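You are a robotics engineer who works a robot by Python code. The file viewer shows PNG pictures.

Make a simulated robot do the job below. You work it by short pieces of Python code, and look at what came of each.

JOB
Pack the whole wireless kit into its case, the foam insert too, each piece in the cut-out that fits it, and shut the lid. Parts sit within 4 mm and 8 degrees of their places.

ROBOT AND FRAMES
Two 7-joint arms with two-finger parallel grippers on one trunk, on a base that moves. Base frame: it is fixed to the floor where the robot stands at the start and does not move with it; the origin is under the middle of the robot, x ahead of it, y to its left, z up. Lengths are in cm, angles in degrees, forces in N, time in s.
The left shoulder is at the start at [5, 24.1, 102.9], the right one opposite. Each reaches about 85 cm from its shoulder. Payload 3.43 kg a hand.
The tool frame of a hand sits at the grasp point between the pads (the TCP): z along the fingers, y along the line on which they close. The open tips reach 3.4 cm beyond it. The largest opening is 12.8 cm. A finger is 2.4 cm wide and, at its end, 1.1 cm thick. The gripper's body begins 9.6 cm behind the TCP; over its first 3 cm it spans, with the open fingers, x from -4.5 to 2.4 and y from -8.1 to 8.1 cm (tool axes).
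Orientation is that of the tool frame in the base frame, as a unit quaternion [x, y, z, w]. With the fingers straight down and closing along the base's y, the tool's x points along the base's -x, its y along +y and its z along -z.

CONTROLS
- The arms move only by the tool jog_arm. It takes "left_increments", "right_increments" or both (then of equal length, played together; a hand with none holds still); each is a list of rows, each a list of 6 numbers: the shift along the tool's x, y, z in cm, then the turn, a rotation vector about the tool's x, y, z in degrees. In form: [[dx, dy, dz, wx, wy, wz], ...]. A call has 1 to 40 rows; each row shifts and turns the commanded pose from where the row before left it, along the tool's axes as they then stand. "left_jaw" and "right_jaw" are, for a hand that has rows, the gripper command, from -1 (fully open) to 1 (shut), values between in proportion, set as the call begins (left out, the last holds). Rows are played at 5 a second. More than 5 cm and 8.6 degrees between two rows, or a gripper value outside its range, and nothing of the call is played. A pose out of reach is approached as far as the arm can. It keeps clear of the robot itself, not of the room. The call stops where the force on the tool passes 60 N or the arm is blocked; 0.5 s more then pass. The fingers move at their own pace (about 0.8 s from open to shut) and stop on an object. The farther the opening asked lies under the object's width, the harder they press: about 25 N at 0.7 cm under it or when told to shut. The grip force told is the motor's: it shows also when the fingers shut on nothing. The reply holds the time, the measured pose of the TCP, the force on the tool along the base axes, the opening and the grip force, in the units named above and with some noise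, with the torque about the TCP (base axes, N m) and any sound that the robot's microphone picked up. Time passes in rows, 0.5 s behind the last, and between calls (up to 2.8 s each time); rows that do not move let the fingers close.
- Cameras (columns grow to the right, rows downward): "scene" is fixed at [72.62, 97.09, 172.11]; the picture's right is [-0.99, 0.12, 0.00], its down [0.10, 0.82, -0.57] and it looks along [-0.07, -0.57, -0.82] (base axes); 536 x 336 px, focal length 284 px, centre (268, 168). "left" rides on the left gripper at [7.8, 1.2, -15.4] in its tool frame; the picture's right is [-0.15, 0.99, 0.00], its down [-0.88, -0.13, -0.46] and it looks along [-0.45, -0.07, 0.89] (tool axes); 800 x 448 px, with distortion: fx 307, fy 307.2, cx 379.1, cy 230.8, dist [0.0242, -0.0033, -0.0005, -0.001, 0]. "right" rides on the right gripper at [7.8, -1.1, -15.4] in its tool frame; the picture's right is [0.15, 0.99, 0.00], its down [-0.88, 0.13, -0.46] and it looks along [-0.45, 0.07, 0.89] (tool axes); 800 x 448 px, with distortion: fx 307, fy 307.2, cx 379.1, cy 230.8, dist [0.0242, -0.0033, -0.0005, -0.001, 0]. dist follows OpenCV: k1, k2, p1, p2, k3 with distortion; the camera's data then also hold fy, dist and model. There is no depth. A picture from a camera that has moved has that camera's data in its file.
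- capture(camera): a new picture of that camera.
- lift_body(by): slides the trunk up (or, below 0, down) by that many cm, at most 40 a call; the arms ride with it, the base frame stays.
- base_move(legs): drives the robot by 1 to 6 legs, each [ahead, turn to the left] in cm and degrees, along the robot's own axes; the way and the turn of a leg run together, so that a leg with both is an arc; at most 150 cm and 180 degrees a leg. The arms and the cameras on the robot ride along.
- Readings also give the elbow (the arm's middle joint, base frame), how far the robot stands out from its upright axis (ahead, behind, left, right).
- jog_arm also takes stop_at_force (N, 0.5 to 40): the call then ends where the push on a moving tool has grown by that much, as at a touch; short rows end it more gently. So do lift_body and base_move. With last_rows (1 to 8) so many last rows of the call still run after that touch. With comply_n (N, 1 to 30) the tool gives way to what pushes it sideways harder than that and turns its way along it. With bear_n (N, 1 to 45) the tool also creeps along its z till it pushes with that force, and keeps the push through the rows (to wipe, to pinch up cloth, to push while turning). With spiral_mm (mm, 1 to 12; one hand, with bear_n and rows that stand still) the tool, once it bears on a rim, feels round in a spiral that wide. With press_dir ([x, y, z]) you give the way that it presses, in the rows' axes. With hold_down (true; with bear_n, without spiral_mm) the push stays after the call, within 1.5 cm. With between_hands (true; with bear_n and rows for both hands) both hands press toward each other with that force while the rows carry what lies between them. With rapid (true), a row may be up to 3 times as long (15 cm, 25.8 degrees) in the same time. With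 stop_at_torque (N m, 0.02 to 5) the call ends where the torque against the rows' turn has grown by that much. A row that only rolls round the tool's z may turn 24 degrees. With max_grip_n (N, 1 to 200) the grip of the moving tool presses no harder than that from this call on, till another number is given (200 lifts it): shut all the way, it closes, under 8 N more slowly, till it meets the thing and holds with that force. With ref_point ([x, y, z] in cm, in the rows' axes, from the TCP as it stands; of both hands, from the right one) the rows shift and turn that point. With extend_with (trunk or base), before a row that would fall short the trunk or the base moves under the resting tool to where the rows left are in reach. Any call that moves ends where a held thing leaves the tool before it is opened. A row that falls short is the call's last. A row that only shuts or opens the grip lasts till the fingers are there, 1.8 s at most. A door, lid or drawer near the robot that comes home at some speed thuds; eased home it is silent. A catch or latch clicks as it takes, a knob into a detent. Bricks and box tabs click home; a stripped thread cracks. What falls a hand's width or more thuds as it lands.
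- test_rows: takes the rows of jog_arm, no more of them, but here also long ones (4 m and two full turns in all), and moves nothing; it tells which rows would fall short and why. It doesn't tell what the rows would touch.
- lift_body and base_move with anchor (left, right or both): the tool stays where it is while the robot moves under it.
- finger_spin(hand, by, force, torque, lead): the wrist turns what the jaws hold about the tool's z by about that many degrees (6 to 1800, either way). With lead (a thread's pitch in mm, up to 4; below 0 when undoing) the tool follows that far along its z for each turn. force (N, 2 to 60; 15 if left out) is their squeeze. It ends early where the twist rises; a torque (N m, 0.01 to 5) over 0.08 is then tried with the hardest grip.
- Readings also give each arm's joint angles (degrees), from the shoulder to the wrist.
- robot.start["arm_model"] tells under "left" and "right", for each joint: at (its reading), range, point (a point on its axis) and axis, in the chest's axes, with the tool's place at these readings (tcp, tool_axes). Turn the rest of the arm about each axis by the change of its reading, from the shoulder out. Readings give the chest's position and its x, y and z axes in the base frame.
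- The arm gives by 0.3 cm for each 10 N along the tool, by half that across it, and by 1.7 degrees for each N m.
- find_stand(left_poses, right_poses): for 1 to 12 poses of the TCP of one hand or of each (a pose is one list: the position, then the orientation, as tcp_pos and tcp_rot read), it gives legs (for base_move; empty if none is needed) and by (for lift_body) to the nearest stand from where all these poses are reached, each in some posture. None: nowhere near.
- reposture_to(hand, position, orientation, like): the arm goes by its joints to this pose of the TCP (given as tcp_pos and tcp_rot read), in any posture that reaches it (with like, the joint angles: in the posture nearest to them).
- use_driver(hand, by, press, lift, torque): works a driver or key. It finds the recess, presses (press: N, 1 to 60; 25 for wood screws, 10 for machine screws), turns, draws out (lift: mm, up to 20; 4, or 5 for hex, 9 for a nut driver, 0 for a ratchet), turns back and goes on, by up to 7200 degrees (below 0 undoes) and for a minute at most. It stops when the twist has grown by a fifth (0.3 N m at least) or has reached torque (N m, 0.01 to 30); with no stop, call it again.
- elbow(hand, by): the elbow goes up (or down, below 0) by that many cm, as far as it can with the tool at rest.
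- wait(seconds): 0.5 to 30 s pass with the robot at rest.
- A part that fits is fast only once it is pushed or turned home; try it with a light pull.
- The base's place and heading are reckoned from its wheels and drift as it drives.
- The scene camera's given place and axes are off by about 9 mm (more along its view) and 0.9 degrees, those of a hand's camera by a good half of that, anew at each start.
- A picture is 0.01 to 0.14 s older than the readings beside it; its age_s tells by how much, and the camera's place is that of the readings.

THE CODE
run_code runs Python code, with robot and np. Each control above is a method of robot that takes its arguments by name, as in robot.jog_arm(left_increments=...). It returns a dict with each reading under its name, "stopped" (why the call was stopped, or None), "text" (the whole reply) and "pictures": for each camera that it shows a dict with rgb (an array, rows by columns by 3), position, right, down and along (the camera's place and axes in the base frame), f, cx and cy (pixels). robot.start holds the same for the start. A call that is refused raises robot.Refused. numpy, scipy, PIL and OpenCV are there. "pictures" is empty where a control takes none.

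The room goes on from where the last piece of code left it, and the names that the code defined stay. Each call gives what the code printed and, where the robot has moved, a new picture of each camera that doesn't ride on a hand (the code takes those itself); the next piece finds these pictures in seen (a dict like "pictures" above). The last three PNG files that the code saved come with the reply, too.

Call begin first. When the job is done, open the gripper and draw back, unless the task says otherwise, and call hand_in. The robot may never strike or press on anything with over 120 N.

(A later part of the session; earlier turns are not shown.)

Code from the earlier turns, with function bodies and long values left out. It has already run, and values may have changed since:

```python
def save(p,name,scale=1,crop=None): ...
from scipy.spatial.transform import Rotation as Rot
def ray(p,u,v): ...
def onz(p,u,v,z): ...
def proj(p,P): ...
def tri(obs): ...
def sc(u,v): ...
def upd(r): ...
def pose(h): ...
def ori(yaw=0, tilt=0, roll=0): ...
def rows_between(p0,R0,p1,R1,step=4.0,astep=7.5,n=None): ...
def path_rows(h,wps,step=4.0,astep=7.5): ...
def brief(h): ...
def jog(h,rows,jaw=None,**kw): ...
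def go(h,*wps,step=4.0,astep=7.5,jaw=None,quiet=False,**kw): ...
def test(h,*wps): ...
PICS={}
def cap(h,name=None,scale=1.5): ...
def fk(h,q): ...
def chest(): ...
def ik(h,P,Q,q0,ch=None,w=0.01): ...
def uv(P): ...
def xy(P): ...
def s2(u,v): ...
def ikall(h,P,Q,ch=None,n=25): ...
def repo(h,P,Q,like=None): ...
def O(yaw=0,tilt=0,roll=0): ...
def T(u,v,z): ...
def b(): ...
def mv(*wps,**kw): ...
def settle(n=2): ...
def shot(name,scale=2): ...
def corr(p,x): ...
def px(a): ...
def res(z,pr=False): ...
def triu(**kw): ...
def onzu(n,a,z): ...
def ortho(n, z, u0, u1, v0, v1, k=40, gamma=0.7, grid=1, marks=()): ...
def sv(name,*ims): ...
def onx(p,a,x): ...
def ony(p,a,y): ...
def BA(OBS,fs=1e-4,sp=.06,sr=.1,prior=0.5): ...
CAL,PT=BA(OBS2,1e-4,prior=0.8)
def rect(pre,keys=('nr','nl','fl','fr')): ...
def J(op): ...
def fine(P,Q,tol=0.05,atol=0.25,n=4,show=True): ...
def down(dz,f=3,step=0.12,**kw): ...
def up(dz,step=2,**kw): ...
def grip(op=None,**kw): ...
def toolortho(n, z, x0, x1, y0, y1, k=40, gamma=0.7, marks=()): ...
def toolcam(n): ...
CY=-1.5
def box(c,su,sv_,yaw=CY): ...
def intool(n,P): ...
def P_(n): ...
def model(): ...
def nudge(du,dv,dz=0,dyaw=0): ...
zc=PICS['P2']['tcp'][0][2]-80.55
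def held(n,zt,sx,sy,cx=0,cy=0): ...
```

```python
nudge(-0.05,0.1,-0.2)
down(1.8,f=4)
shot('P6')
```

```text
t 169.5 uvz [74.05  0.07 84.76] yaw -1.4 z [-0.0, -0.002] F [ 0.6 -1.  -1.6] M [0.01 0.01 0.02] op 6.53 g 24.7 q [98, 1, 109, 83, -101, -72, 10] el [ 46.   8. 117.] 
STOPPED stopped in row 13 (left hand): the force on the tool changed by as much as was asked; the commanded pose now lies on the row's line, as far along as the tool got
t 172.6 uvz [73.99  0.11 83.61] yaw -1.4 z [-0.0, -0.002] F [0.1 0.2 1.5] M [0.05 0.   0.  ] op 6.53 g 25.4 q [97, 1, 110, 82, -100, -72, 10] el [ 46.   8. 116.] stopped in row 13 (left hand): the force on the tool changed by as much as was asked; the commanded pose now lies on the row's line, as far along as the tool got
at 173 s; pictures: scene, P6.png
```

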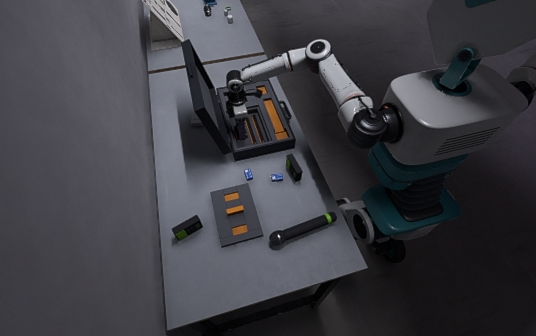

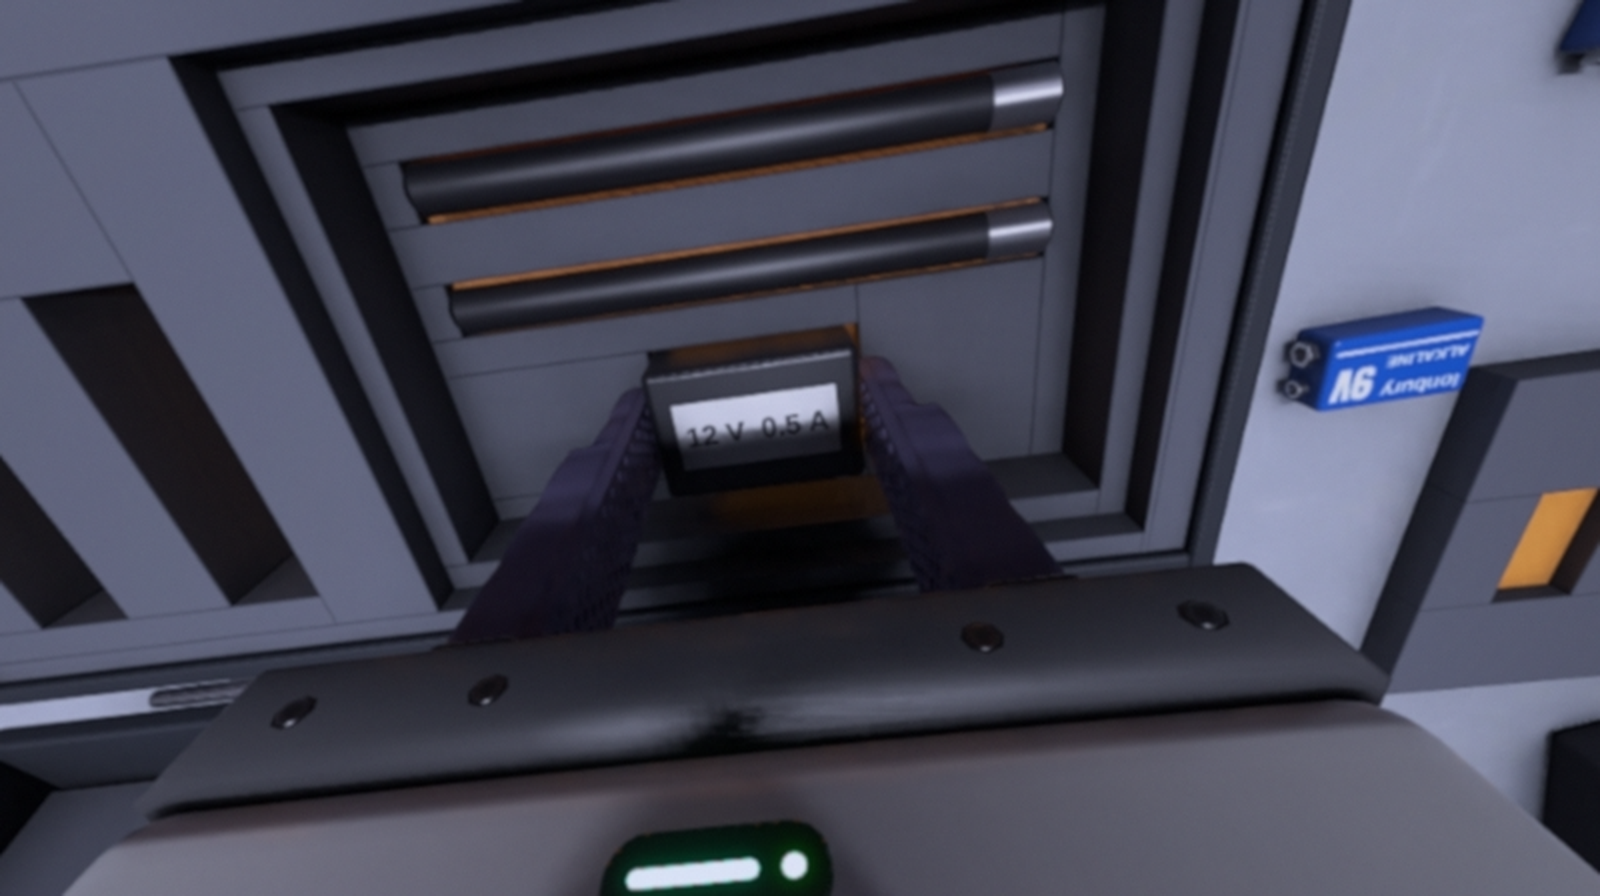

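```python
grip(8)
up(10,step=1.5)
mv(((72,1,94),O(0,-10)),step=3,jaw=-1)
shot('P7')
sv('o1',ortho('P7',81.7,62,79,-12,12,50,marks=[box((74.06,.09),4.2,6.45)]))
mv(((72,20,97),O(0)),((86,36,97),O(CY,-8)),step=3)
shot('I1')
```

```text
t 174.1 uvz [74.    0.11 83.61] yaw -1.4 z [-0.0, -0.002] F [-0.2  0.1 -0.5] M [-0.02  0.02  0.03] op 8.04 g 0.2 q [97, 1, 110, 82, -100, -72, 10] el [ 46.   8. 116.] 
t 176.0 uvz [74.03  0.24 93.65] yaw -1.4 z [-0.0, -0.002] F [0.1 0.2 0.4] M [0.01 0.01 0.01] op 8.04 g 0.2 q [106, -1, 102, 83, -108, -81, 12] el [ 45.   9. 121.] 
t 176.9 uvz [72.03  0.92 93.98] yaw -0.0 z [-0.173, 0.006] F [-0.1 -0.7  0. ] M [-0.01  0.01 -0.02] op 12.78 g 0.0 q [108, 3, 104, 80, -109, -89, 12] el [ 47.   9. 122.] 
t 180.9 uvz [86.06 36.04 96.68] yaw -1.5 z [-0.148, -0.002] F [-0.2 -0.1 -0.1] M [0.03 0.02 0.  ] op 12.78 g 0.0 q [126, 39, 81, 92, -123, -82, -38] el [ 65.  20. 127.]
at 181 s; pictures: scene, P7.png, o1.png, I1.png
```

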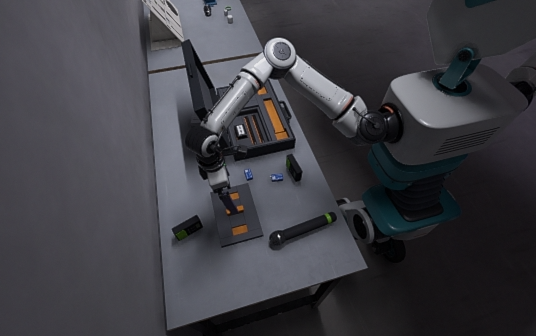

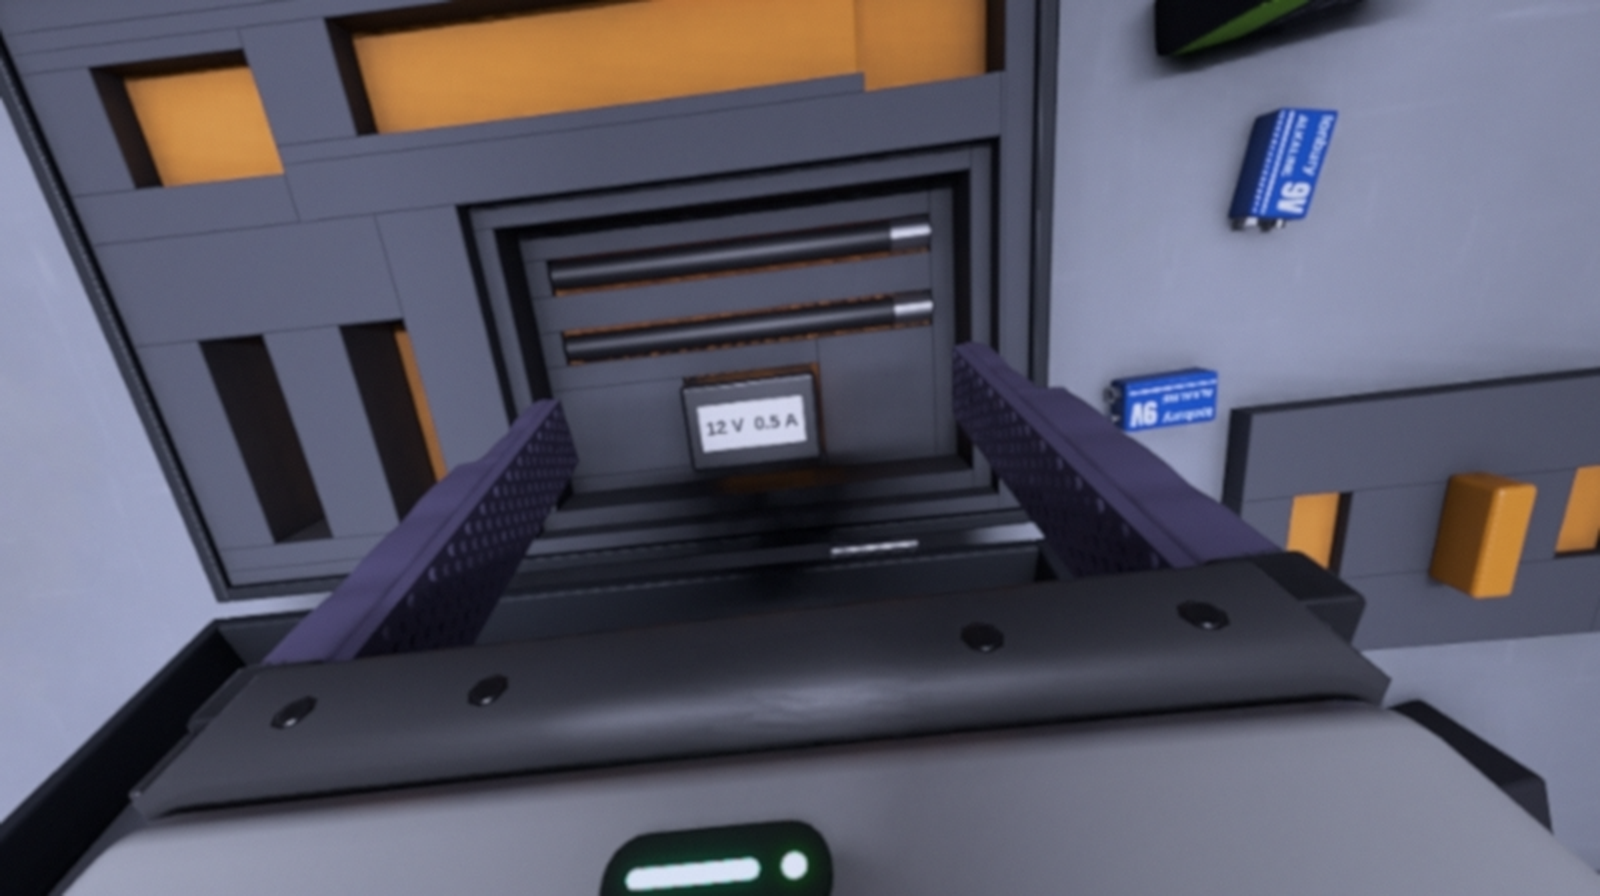

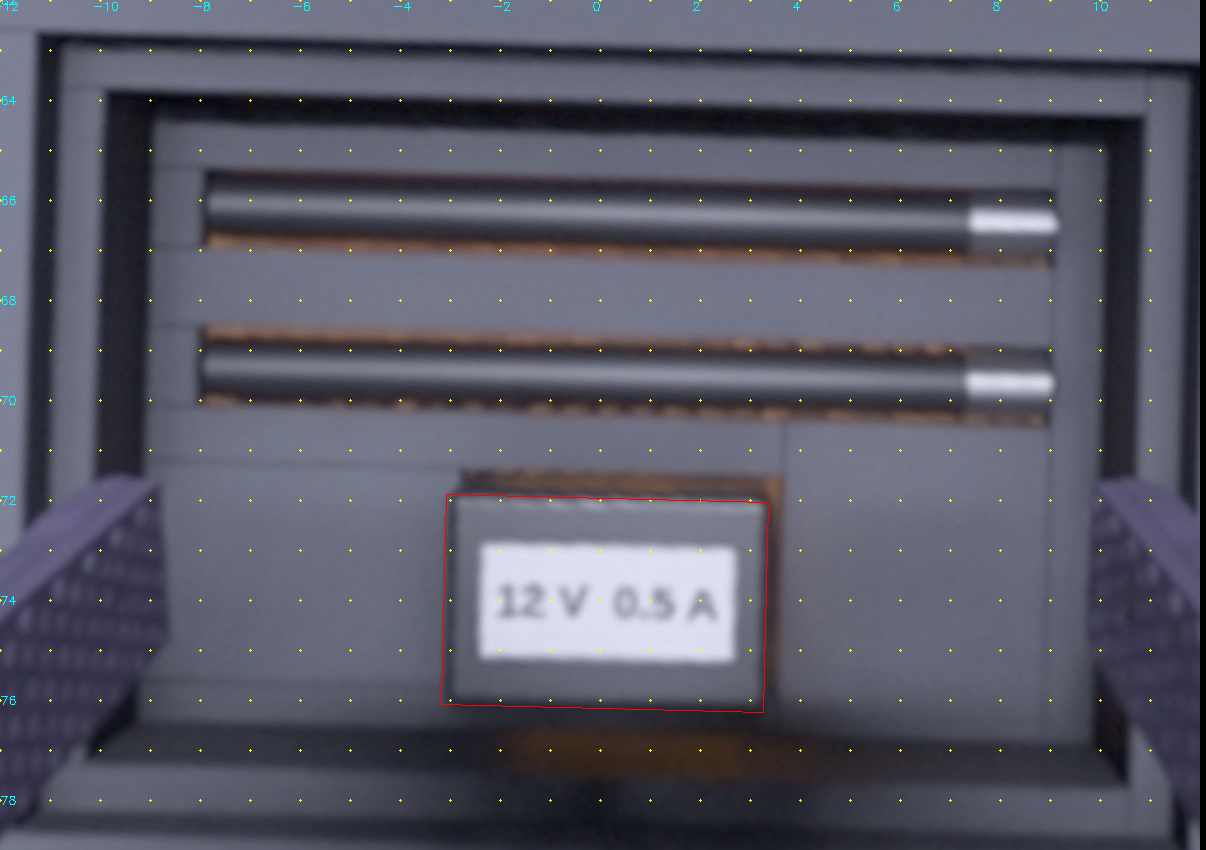

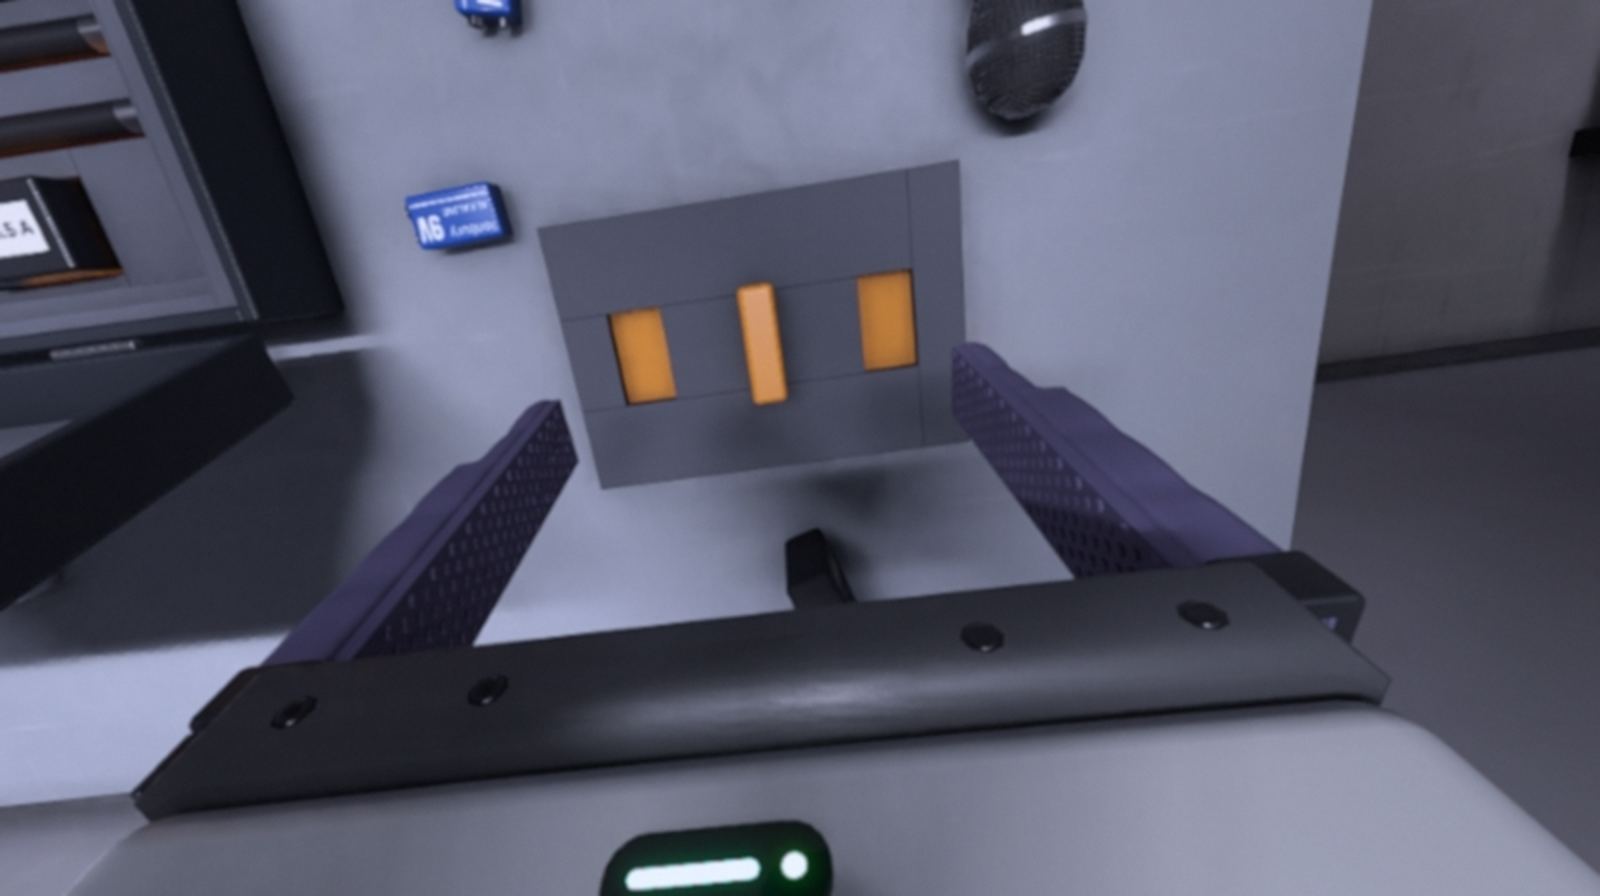

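```python
print(triu(I1=(603,489),H1=(330,297)),triu(I1=(538,228),G1=(1226,452),P7=(1249,414)))
c=[onzu('I1',a,79.1) for a in[(538,228),(959,160),(603,489)]];print(c,(c[1]+c[2])/2,np.linalg.norm(c[1]-c[0]),np.linalg.norm(c[2]-c[0]),np.degrees(np.arctan2(*(c[2]-c[0])[1::-1])),np.degrees(np.arctan2(*(c[1]-c[0])[1::-1]))-90)
print('tab',triu(I1=(770,403),H1=(505,175),P7=(1493,596),G1=(1445,628)))
sv('o1',ortho('I1',79.1,76,94,23,49,45))
sv('o2',ortho('I1',82.0,80,90,32,40,50),ortho('P7',82.0,80,90,32,40,50),ortho('H1',82.0,80,90,32,40,50))
```

```text
(array([92.2 , 25.35, 79.54]), [0.0, 0.0]) (array([77.66, 25.36, 78.83]), [0.0, 0.07, 0.07])
[array([77.69, 25.45, 79.1 ]), array([78.13, 47.03, 79.1 ]), array([92.35, 25.19, 79.1 ])] [85.24 36.11 79.1 ] 21.587654264227982 14.665526680324827 -1.0129213879485721 -1.1791761499793694
tab (array([88.15, 36.01, 81.43]), [0.05, 0.04, 0.13, 0.08])
at 181 s; pictures: o1.png, o2.png
```

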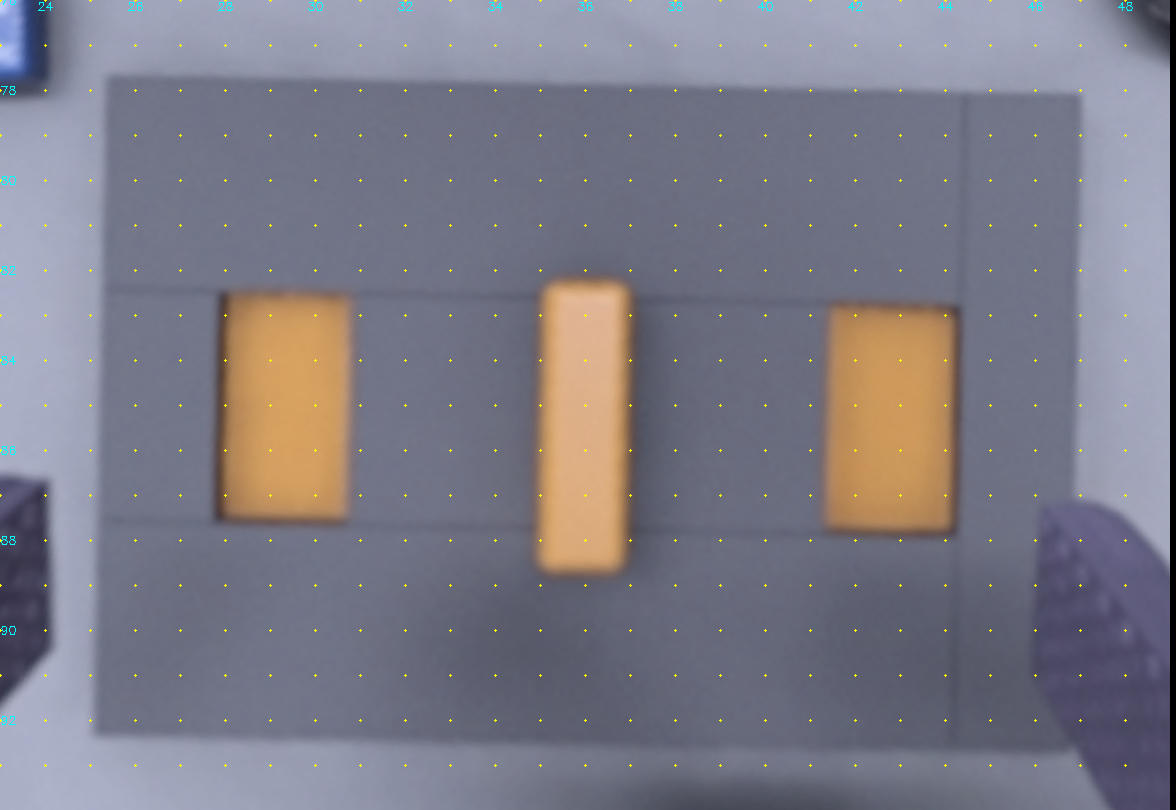

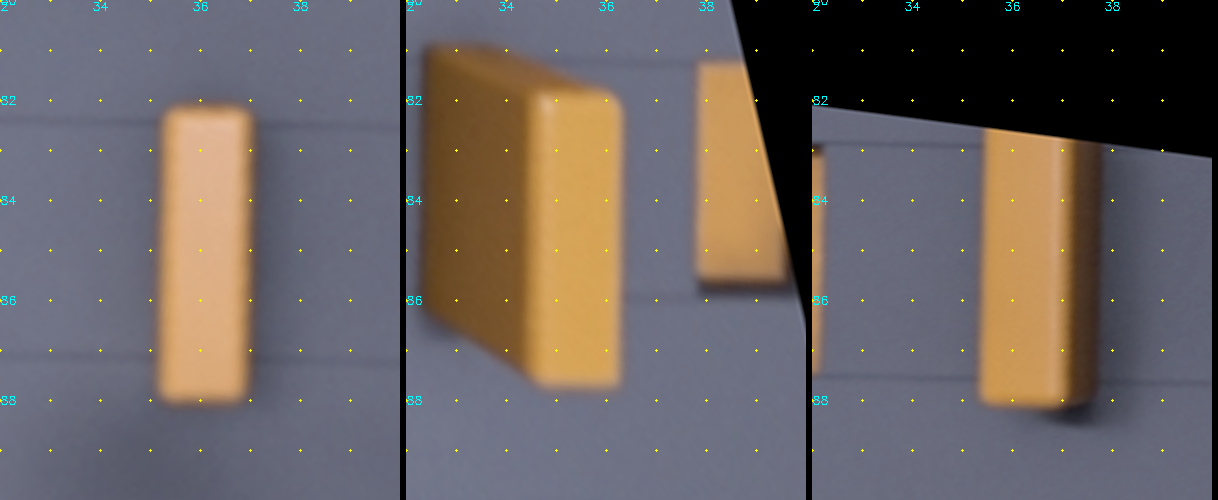

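```python
mv(((85.2,36.05,88),O(-1.1)),step=2,jaw=J(4.5));settle()
shot('I2')
mv(((85.2,36.05,83.3),O(-1.1)),step=0.5,stop_at_force=5);fine((85.2,36.05,83.3),O(-1.1),tol=0.12,atol=0.4,n=3)
grip()
shot('I3');zc=PICS['I3']['tcp'][0][2]-79.1;print(zc)
up(4,step=0.7)
shot('I4')
mk=[[(a*7.3,b_*10.8) for a,b_ in((-1,-1),(-1,1),(1,1),(1,-1))]]
sv('o1',np.vstack([toolortho('I3',zc,-3,9,-13,13,50,marks=mk),toolortho('I4',zc,-3,9,-13,13,50,marks=mk)]))
```

```text
t 182.9 uvz [85.25 36.03 88.18] yaw -1.1 z [-0.002, 0.002] F [ 0.5 -0.5 -0.1] M [-0.01 -0.01  0.03] op 4.55 g 0.1 q [124, 38, 93, 105, -112, -61, -46] el [ 65.  19. 126.] 
t 186.3 uvz [85.16 36.01 83.35] yaw -1.1 z [-0.002, 0.002] F [ 0.5  0.3 -0.2] M [-0.02  0.02  0.  ] op 4.55 g 0.1 q [121, 42, 101, 104, -108, -55, -48] el [ 67.  19. 124.] 
t 186.3 uvz [85.16 36.01 83.35] yaw -1.1 z [-0.002, 0.002] F [ 0.5  0.3 -0.2] M [-0.02  0.02  0.  ] op 4.55 g 0.1 q [121, 42, 101, 104, -108, -55, -48] el [ 67.  19. 124.] 
t 187.8 uvz [85.15 36.02 83.36] yaw -1.4 z [-0.002, 0.002] F [ 0.6  0.1 -0.6] M [-0.01 -0.03  0.  ] op 1.71 g 25.0 q [121, 42, 101, 104, -108, -54, -48] el [ 67.  19. 124.] 
4.260000000000005
t 190.0 uvz [85.18 36.05 87.1 ] yaw -1.3 z [0.0, 0.0] F [-0.4 -0.6 -0.5] M [-0.   -0.01 -0.01] op 1.71 g 25.2 q [123, 39, 95, 105, -111, -59, -47] el [ 65.  19. 126.]
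at 190 s; pictures: scene, I3.png, I4.png, o1.png
```

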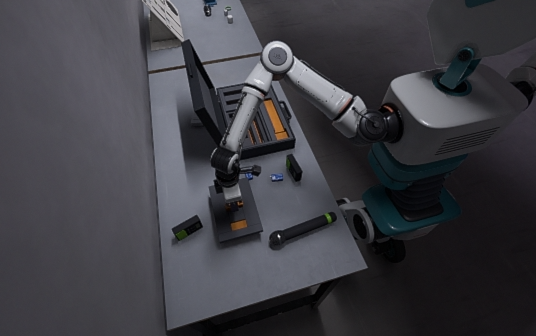

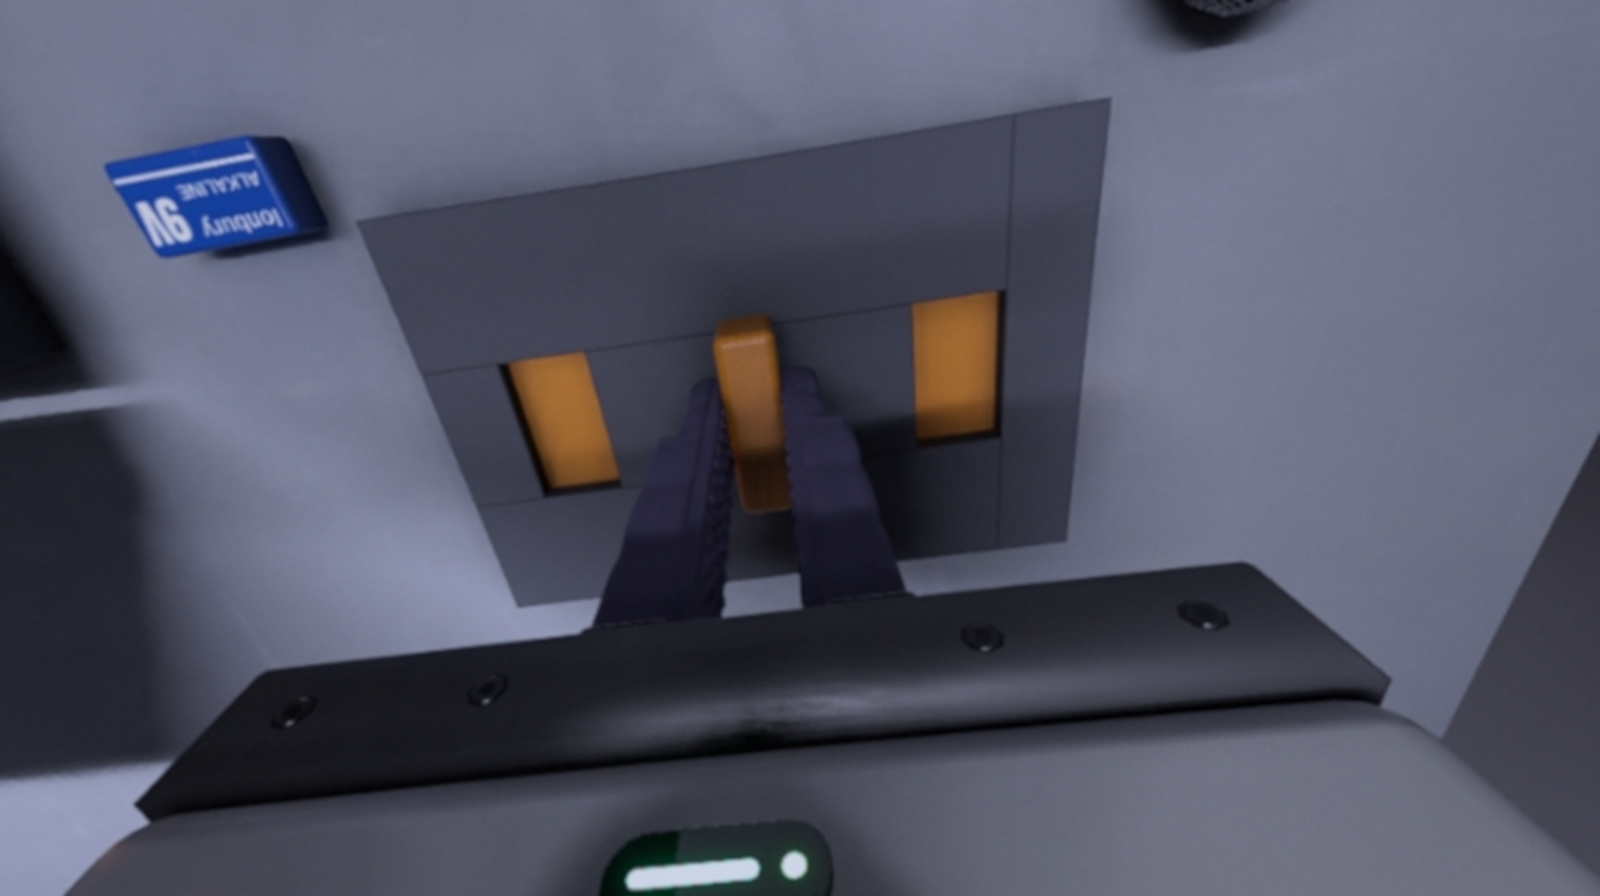

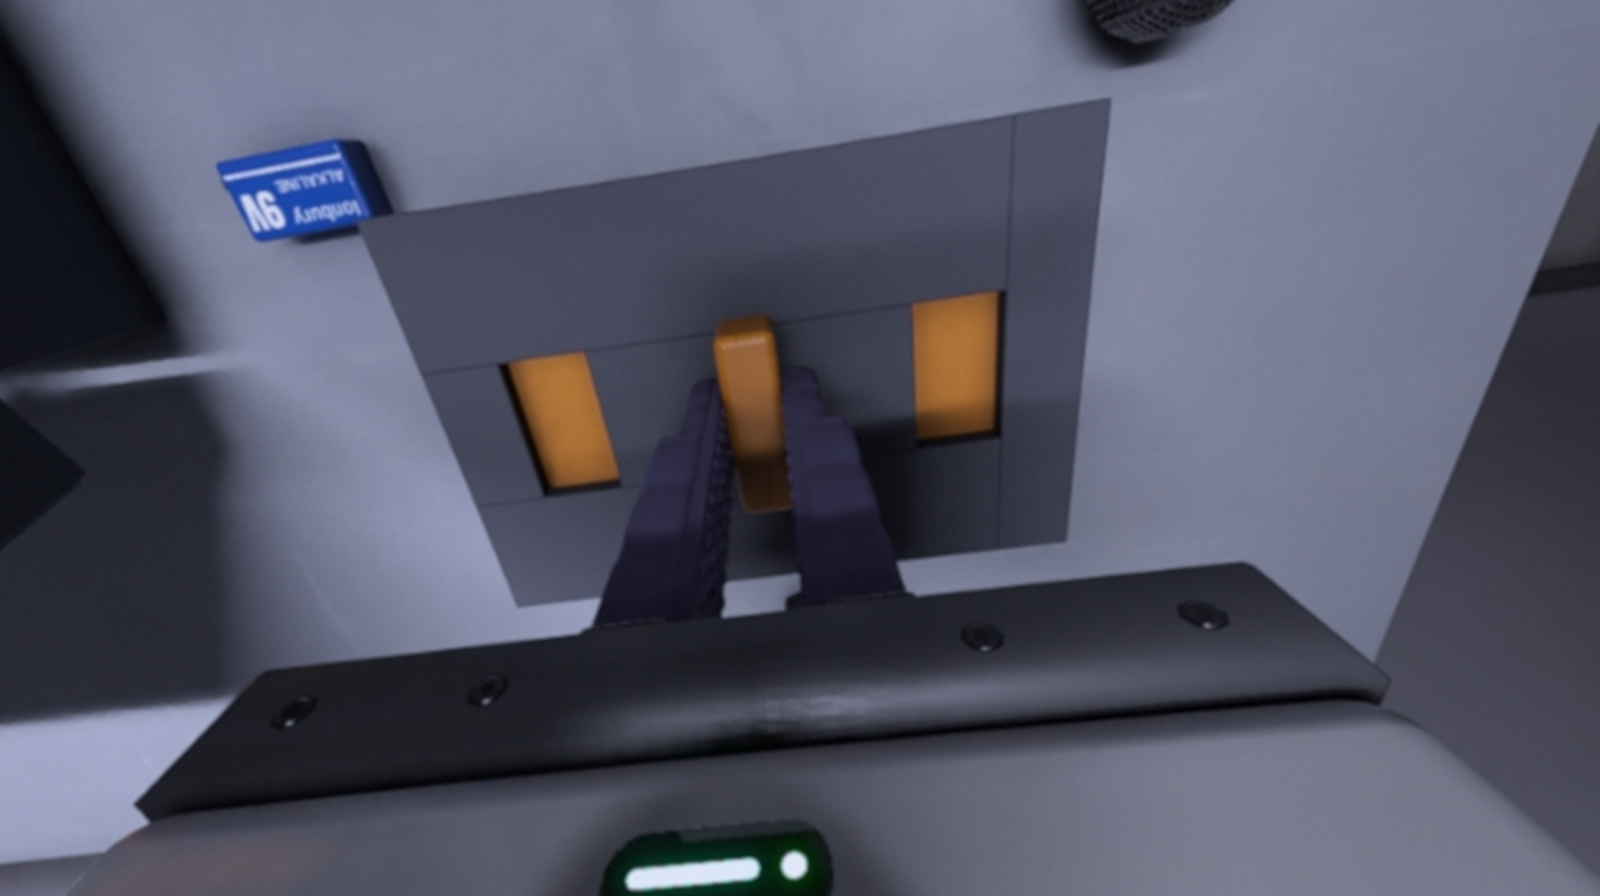

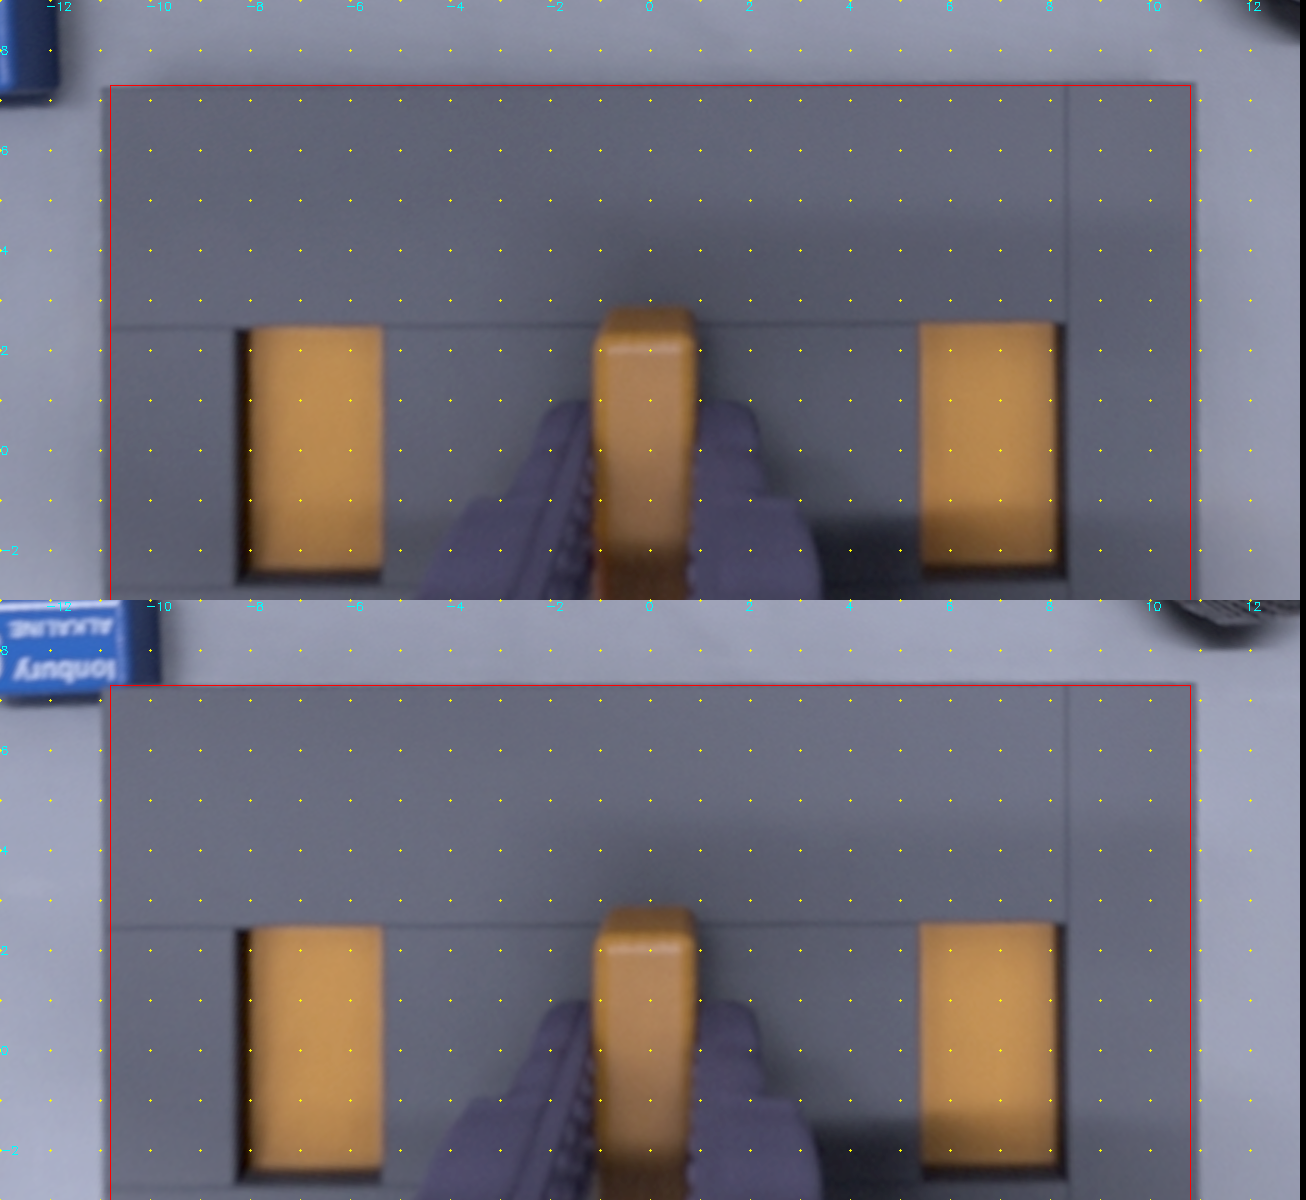

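```python
mv(((85,36,95),O(-1.7)),((70.5,34,95),O(-1.7)),((70.6,0.16,94),O(-1.7)),step=2.5)
mv(((70.62,0.16,92),O(-1.7)),step=1);settle();b()
shot('I5')
def casem(): return [box((70.66,.16),14.86,21.92),box((71.75,-15.64),9.6,2.84),box((58.66,-19.96),4.27,5.97),[PT['m_fr'],PT['m_fs']]]
mv(((70.62,0.16,89.9),O(-1.7)),step=0.5,stop_at_force=4);settle();b()
shot('I6')
sv('o1',np.vstack([ortho(n,83.55,59,69,-18,14,48,marks=casem()) for n in('I5','I6')]))
```

```text
t 195.7 uvz [70.51 -0.05 93.93] yaw -1.4 z [0.0, 0.004] F [ 0.9  0.1 -1. ] M [ 0.01  0.01 -0.05] op 1.71 g 25.0 q [107, -7, 102, 88, -108, -81, 13] el [ 42.   9. 122.] 
t 196.4 uvz [70.89  0.21 92.05] yaw -1.4 z [0.0, 0.002] F [-0.   1.  -1.3] M [-0.02 -0.02  0.05] op 1.71 g 24.6 q [106, -6, 104, 89, -107, -78, 12] el [ 43.   9. 121.] 
t 196.9 uvz [70.85  0.21 92.06] yaw -1.5 z [0.0, 0.002] F [-0.3  0.6 -1.4] M [ 0.03 -0.01  0.  ] op 1.71 g 24.6 q [106, -6, 104, 89, -107, -78, 12] el [ 43.   9. 121.] 
t 198.9 uvz [70.47  0.1  89.88] yaw -2.1 z [0.0, 0.004] F [ 0.6  0.  -0.4] M [-0.01  0.02 -0.02] op 1.71 g 24.9 q [104, -7, 106, 89, -105, -76, 11] el [ 42.   8. 120.] 
t 199.4 uvz [70.46  0.1  89.91] yaw -2.1 z [0.0, 0.002] F [-0.1  0.7  0.1] M [0.   0.   0.01] op 1.71 g 25.4 q [104, -7, 106, 89, -105, -76, 11] el [ 42.   8. 120.]
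at 200 s; pictures: scene, I5.png, I6.png, o1.png
```

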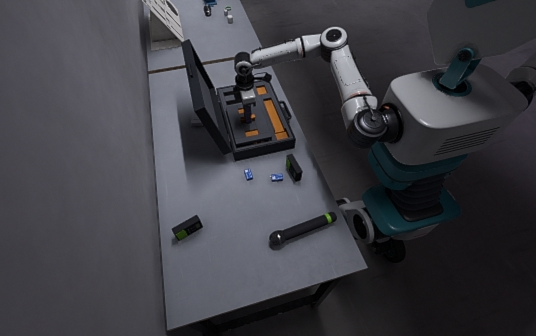

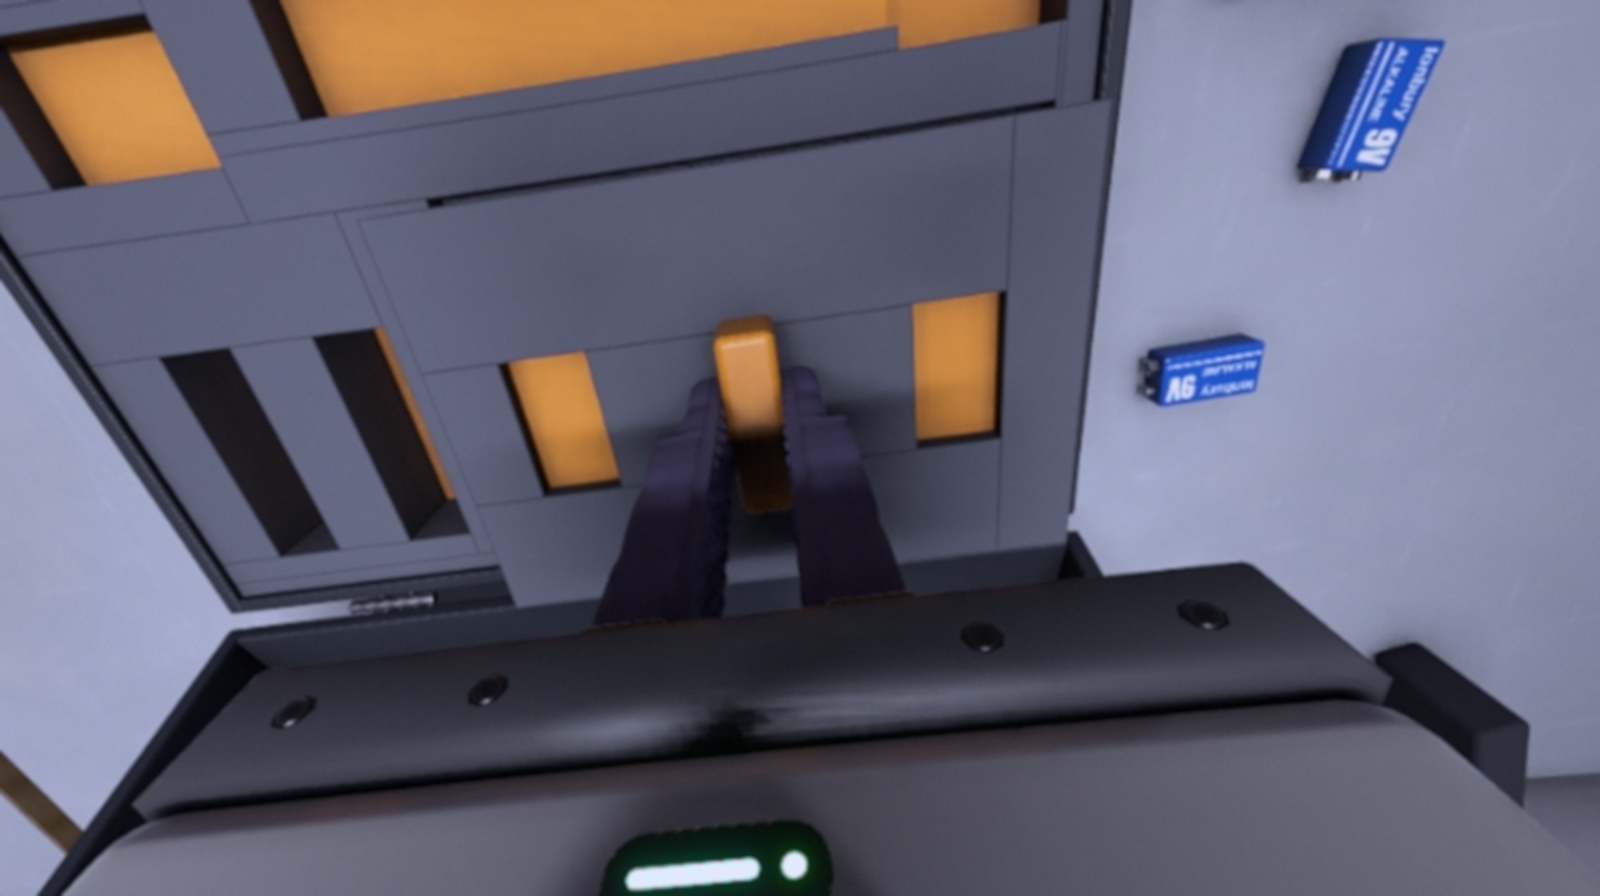

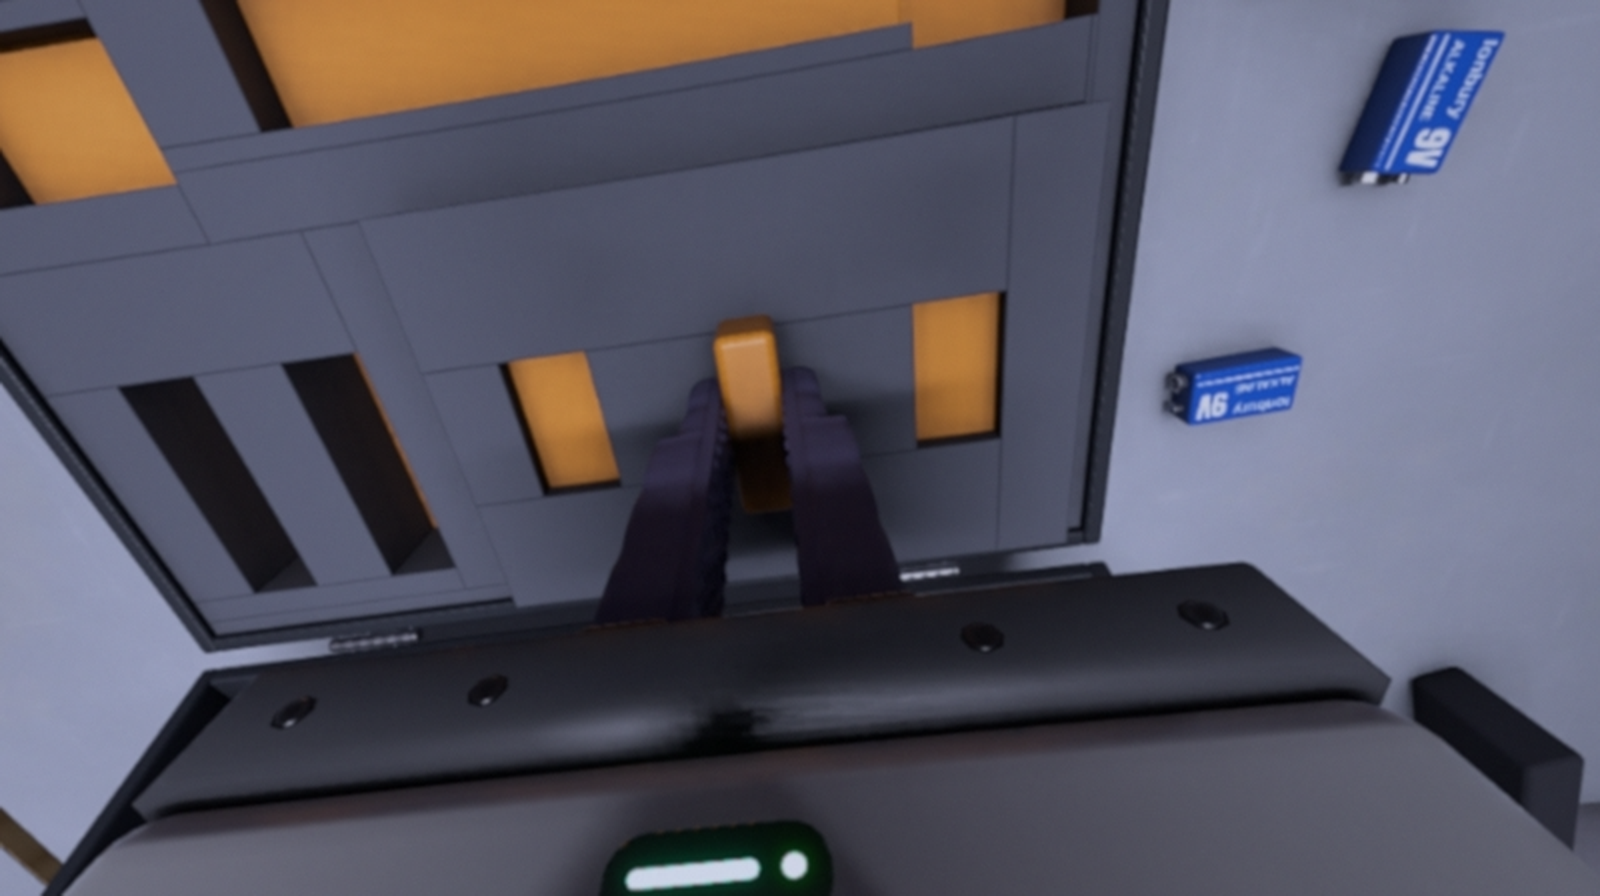

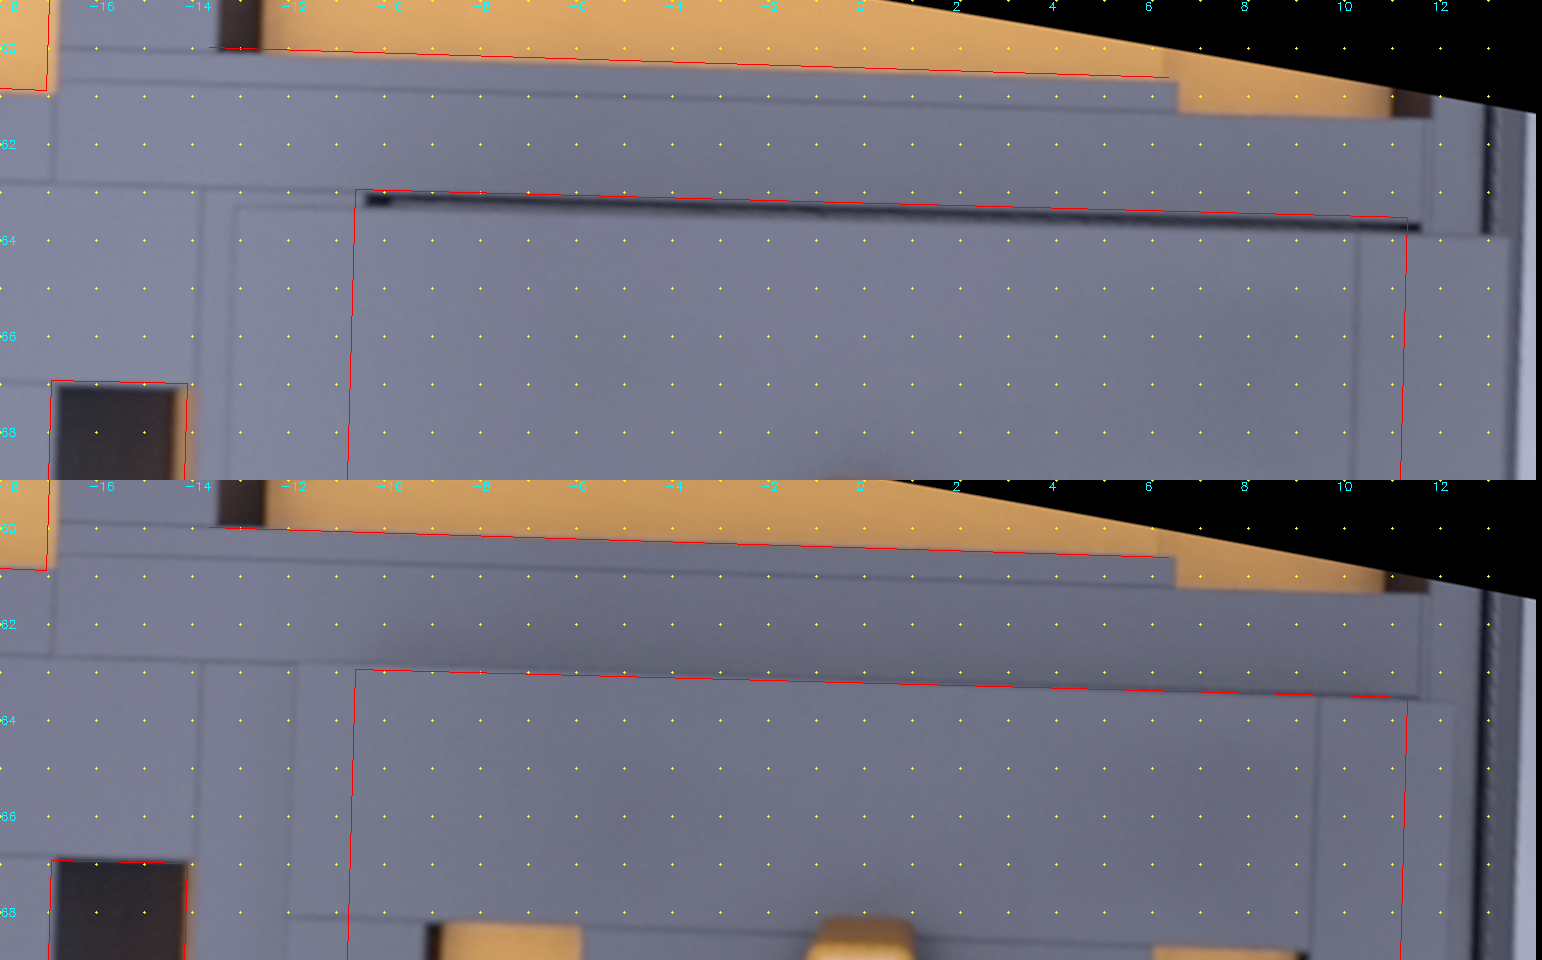

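```python
nudge(0.12,0.23,0,0.4)
shot('I7')
def insm(n):
    t,R=PICS[n]['tcp'];R2=R*Rot.from_euler('z',-0.2,degrees=True)
    return [uv(t+R.apply([0,0,5.7])+R2.apply([a*7.28,b_*10.8,0])) for a,b_ in((-1,-1),(-1,1),(1,1),(1,-1))]
print(insm('I7'))
sv('o1',ortho('I7',83.55,59,69,-18,14,48,marks=casem()[1:]+[insm('I7')]))
```

```text
t 200.5 uvz [70.57  0.32 89.87] yaw -1.5 z [-0.001, -0.008] F [-0.  -0.3 -0.2] M [-0.02  0.01 -0.02] op 1.71 g 24.7 q [104, -7, 106, 90, -104, -76, 10] el [ 42.   8. 120.] 
[array([ 77.6 , -10.69,  84.25]), array([78.1 , 10.9 , 84.08]), array([63.55, 11.24, 84.09]), array([ 63.05, -10.35,  84.26])]
at 201 s; pictures: scene, I7.png, o1.png
```

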